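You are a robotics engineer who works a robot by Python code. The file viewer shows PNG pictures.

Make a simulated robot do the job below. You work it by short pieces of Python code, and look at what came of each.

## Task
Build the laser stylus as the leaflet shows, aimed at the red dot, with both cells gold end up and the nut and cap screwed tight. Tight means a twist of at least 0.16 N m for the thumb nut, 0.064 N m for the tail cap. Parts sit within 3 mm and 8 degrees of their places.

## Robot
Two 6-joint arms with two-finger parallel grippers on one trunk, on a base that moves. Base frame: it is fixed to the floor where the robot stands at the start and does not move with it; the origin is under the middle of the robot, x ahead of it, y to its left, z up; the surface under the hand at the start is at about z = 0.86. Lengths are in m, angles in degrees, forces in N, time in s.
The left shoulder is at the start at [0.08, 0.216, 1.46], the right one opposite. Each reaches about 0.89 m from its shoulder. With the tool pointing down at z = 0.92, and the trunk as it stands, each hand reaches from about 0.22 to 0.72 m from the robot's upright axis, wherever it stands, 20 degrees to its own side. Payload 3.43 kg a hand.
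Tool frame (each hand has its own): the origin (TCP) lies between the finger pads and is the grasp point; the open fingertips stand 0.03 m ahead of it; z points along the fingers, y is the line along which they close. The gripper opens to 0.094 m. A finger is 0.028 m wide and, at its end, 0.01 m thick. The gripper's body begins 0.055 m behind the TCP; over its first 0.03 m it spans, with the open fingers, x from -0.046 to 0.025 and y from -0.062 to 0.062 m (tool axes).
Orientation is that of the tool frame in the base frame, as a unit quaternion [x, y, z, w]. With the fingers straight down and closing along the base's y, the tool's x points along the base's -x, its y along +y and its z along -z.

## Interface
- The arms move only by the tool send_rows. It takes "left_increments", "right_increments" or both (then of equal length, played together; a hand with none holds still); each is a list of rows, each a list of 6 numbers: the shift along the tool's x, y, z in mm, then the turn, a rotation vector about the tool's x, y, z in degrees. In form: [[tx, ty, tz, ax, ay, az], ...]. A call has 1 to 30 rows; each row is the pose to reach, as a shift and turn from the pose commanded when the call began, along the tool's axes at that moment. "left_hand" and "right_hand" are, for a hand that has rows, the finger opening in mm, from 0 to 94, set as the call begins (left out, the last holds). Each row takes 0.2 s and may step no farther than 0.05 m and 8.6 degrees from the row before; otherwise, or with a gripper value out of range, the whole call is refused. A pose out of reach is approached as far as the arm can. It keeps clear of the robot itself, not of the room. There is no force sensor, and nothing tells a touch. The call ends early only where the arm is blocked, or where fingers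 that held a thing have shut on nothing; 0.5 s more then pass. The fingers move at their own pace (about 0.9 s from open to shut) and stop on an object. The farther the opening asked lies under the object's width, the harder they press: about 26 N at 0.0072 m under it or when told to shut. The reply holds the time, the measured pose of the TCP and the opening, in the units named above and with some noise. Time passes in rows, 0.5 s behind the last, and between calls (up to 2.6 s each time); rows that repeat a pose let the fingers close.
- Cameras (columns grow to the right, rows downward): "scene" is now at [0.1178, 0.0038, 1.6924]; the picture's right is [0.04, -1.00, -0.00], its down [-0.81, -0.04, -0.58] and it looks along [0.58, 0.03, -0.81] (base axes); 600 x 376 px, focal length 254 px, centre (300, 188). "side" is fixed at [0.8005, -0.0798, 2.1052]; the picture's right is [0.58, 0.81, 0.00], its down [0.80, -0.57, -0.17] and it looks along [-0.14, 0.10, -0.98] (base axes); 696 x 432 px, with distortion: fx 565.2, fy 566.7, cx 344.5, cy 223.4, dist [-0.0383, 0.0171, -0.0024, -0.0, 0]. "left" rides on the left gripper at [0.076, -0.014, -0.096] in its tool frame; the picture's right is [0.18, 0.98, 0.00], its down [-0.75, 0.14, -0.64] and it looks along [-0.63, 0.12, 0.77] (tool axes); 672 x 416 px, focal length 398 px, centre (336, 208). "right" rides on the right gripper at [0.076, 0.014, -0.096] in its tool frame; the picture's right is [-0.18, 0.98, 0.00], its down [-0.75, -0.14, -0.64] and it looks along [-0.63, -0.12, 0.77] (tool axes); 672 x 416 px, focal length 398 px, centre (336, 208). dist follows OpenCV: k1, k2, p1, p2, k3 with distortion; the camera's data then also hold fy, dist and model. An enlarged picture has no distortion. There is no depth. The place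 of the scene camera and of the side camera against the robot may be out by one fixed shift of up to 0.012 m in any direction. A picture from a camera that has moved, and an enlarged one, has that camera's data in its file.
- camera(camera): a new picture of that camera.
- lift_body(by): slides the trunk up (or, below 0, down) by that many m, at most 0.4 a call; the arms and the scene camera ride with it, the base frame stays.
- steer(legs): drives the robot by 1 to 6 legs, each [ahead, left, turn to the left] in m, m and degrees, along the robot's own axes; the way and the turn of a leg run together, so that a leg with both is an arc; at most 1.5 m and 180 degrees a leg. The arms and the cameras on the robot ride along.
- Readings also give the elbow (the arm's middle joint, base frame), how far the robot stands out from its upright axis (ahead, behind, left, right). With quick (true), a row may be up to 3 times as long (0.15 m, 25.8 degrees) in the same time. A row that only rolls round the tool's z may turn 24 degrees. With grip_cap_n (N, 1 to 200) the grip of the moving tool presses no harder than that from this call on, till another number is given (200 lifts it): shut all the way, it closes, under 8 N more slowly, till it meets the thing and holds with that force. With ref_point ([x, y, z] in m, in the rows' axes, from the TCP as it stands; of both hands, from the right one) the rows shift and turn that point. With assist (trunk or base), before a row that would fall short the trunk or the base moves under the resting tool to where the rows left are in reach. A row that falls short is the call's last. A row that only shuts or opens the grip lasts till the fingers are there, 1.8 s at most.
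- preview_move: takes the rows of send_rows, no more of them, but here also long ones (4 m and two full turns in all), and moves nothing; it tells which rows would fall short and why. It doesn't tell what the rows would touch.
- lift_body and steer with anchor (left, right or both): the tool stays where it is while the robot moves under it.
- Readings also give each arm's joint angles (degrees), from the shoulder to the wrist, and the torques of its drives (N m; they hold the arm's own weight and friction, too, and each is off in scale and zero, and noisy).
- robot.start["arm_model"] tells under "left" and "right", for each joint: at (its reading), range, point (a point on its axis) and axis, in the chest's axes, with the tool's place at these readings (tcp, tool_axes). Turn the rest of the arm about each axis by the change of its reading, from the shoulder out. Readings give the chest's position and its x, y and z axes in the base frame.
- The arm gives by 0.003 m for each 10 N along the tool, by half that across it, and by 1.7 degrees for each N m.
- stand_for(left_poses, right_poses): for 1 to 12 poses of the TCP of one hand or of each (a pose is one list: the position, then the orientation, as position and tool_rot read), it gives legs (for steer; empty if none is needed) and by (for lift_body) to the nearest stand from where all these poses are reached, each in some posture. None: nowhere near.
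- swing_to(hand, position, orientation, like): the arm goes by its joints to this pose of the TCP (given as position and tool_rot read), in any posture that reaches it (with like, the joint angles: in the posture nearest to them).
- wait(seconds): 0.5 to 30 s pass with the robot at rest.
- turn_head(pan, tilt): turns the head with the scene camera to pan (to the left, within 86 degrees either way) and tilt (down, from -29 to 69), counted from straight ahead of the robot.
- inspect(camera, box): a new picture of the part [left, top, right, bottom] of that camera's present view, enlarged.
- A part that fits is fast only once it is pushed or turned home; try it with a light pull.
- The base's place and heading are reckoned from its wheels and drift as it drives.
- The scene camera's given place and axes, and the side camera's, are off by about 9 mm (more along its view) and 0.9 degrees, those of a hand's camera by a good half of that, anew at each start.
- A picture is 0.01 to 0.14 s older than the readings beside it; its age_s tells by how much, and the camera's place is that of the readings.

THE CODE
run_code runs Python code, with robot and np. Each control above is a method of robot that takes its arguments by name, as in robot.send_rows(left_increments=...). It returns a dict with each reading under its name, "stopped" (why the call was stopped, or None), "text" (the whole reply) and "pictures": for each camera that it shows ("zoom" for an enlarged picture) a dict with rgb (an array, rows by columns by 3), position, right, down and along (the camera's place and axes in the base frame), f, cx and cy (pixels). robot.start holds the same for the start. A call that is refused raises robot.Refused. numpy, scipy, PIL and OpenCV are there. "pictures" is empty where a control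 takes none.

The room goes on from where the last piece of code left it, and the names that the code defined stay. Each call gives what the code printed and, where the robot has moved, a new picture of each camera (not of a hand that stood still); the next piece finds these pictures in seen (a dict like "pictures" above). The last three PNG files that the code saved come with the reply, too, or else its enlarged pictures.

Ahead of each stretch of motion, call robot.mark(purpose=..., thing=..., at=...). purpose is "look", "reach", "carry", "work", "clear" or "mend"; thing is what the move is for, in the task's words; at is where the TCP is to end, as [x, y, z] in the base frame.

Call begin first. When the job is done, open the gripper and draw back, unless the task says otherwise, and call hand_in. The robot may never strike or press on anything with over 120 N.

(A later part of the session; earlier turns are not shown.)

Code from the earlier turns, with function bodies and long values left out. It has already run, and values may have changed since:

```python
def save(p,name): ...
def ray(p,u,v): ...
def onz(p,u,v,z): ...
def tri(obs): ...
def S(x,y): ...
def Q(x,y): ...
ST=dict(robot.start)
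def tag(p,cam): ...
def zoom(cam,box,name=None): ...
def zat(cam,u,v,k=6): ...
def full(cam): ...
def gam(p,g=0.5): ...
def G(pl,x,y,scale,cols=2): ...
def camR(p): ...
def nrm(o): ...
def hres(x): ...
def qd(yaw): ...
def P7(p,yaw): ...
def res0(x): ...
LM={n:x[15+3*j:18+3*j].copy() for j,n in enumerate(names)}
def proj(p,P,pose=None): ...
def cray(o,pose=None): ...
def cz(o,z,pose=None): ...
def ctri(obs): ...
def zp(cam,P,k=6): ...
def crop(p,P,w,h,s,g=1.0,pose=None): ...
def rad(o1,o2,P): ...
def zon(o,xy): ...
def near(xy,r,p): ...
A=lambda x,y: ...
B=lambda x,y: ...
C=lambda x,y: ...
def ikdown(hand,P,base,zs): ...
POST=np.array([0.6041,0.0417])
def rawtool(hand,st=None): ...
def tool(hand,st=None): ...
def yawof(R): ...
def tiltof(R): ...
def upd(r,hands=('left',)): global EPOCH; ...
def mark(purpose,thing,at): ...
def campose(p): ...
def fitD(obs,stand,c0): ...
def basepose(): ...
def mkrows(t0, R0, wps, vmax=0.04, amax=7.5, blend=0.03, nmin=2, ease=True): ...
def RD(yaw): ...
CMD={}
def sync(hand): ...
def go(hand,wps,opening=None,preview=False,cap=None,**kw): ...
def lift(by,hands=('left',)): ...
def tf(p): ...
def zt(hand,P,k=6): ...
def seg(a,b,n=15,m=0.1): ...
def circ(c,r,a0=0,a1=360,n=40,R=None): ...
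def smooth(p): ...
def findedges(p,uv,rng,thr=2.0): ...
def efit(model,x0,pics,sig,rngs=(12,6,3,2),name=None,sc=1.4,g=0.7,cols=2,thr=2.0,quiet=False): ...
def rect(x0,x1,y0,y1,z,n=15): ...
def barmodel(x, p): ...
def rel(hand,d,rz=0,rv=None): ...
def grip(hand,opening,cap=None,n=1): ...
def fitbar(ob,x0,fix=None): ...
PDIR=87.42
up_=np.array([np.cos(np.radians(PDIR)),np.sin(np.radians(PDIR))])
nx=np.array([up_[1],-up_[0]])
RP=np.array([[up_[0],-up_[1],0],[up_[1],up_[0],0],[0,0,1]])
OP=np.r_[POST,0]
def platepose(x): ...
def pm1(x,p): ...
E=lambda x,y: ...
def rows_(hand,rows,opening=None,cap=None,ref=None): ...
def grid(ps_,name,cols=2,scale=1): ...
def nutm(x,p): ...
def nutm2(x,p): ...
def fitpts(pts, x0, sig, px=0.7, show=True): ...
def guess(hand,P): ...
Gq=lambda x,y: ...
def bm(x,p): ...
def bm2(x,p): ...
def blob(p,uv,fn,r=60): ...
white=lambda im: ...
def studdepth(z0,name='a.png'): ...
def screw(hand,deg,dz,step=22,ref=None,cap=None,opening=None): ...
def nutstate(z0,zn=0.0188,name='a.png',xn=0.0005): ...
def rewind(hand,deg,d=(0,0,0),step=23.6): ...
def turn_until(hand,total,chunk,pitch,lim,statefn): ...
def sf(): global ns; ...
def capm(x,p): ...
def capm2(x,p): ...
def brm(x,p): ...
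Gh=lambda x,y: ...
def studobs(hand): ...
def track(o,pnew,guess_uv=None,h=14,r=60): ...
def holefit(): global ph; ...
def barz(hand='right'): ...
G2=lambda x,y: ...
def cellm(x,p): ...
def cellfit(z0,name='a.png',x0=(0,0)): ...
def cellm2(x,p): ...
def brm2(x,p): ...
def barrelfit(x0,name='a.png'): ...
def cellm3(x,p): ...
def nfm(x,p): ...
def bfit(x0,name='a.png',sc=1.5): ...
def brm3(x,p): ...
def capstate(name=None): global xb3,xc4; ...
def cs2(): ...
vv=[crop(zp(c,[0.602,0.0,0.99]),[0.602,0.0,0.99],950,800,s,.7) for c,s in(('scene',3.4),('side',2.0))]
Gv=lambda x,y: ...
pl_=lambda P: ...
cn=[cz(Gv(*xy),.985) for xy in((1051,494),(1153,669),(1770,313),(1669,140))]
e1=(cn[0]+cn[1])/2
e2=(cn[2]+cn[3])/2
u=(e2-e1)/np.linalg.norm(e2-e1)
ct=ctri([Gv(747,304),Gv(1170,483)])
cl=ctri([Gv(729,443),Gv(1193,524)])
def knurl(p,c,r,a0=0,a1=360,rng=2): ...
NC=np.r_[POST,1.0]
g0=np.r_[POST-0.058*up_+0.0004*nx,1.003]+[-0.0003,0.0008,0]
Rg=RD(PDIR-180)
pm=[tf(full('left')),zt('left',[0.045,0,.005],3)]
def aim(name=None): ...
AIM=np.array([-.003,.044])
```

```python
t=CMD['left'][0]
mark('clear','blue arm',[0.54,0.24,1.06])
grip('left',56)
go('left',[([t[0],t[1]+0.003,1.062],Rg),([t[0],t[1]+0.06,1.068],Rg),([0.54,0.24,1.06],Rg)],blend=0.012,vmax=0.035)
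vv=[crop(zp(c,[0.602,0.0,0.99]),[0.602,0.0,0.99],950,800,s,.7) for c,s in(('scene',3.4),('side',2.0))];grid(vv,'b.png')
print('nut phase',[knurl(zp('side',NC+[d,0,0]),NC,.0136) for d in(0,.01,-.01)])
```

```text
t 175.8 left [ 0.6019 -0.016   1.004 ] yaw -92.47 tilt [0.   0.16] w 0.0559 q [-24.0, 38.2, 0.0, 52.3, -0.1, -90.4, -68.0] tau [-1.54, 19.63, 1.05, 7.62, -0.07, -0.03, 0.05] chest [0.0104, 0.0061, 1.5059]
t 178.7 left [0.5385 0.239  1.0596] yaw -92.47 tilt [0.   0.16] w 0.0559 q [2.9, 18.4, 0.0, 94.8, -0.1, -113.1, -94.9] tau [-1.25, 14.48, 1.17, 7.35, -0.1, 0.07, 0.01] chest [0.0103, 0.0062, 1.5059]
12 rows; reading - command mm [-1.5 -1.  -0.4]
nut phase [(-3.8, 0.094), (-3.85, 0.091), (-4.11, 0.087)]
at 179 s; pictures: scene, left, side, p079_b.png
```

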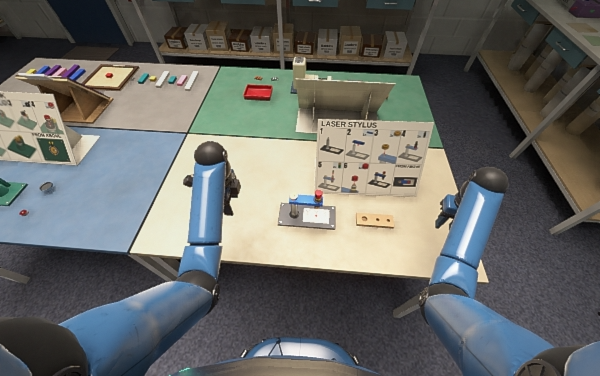

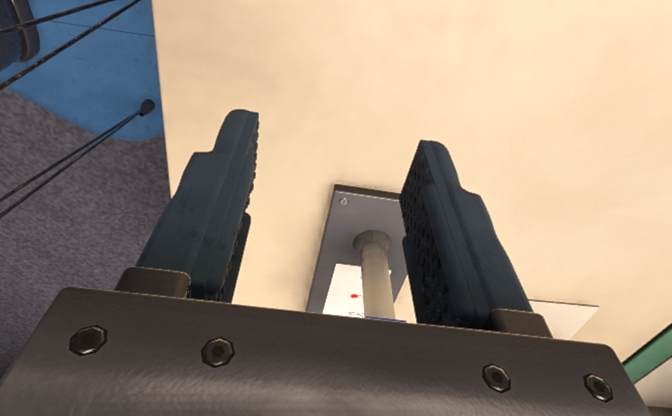

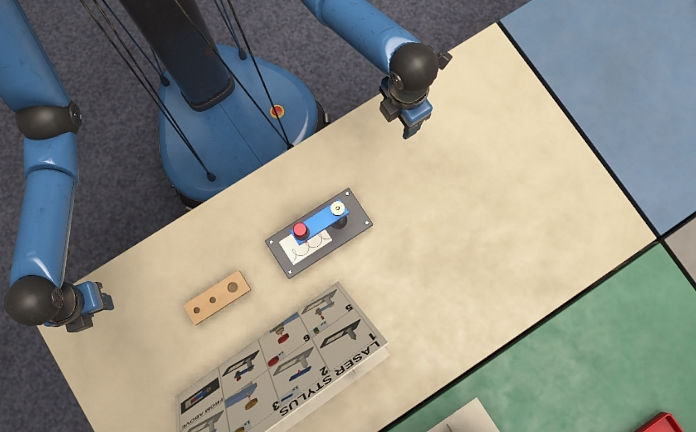

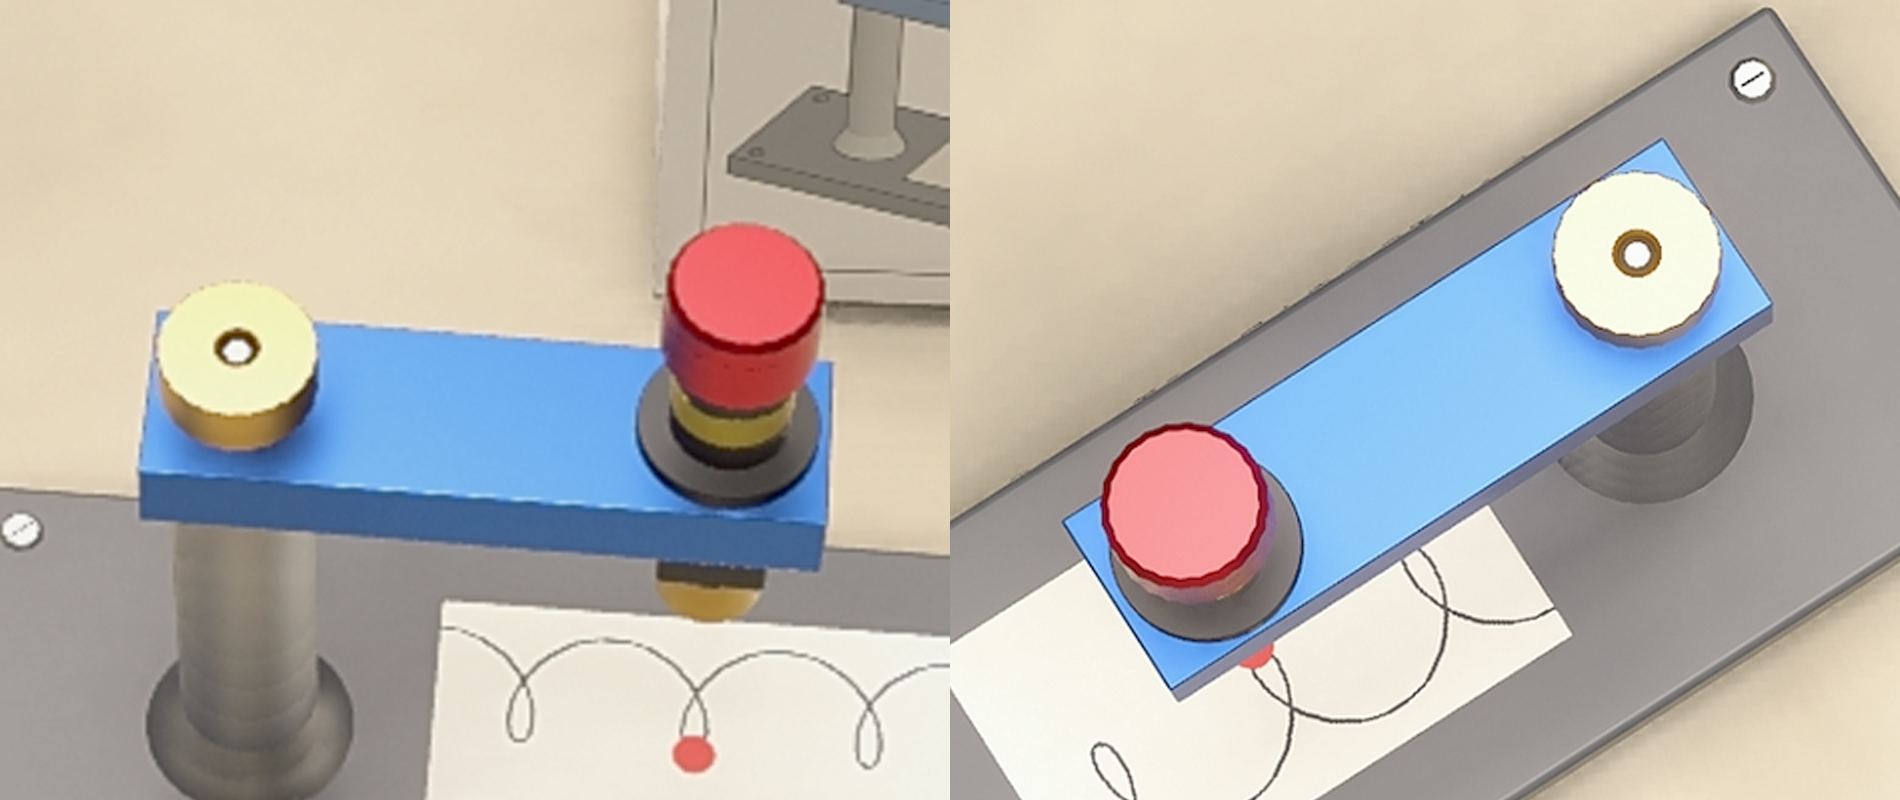

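```python
cn=[cz(Gv(*xy),.985) for xy in((1061,521),(1172,690),(1772,304),(1663,137))]
e1=(cn[0]+cn[1])/2;e2=(cn[2]+cn[3])/2;u=(e2-e1)/np.linalg.norm(e2-e1);print('dir',np.degrees(np.arctan2(u[1],u[0]))-PDIR,'hole',pl_(e1+.018*u))
ct=ctri([Gv(748,283),Gv(1184,503)]);print('cap top',pl_(ct[0]),ct[1])
cl=ctri([Gv(729,425),Gv(1207,544)]);print('collar',pl_(cl[0]),cl[1])
ax=ct[0]-cl[0];ax/=ax[2];print('tilt',np.degrees(np.linalg.norm(ax[:2])),'beam on paper',pl_(cl[0]+ax*(.8715-cl[0][2])),'dot',pl_(LM['dot']))
print(ST['left_gripper_width'],ST['right_gripper_width'])
```

```text
dir 0.23278455196191317 hole [-84.8   -0.14 985.  ]
cap top [ -86.     -0.24 1030.62] [0.53 0.53]
collar [-85.33  -0.06 987.33] [0.52 0.52]
tilt 0.9100419795680122 beam on paper [-83.56   0.43 871.5 ] dot [-85.29   0.31 871.81]
0.0559 0.0299
at 179 s; pictures: none, as the robot has not moved
```

Request:
hand_in()

```text
Handed in.
```

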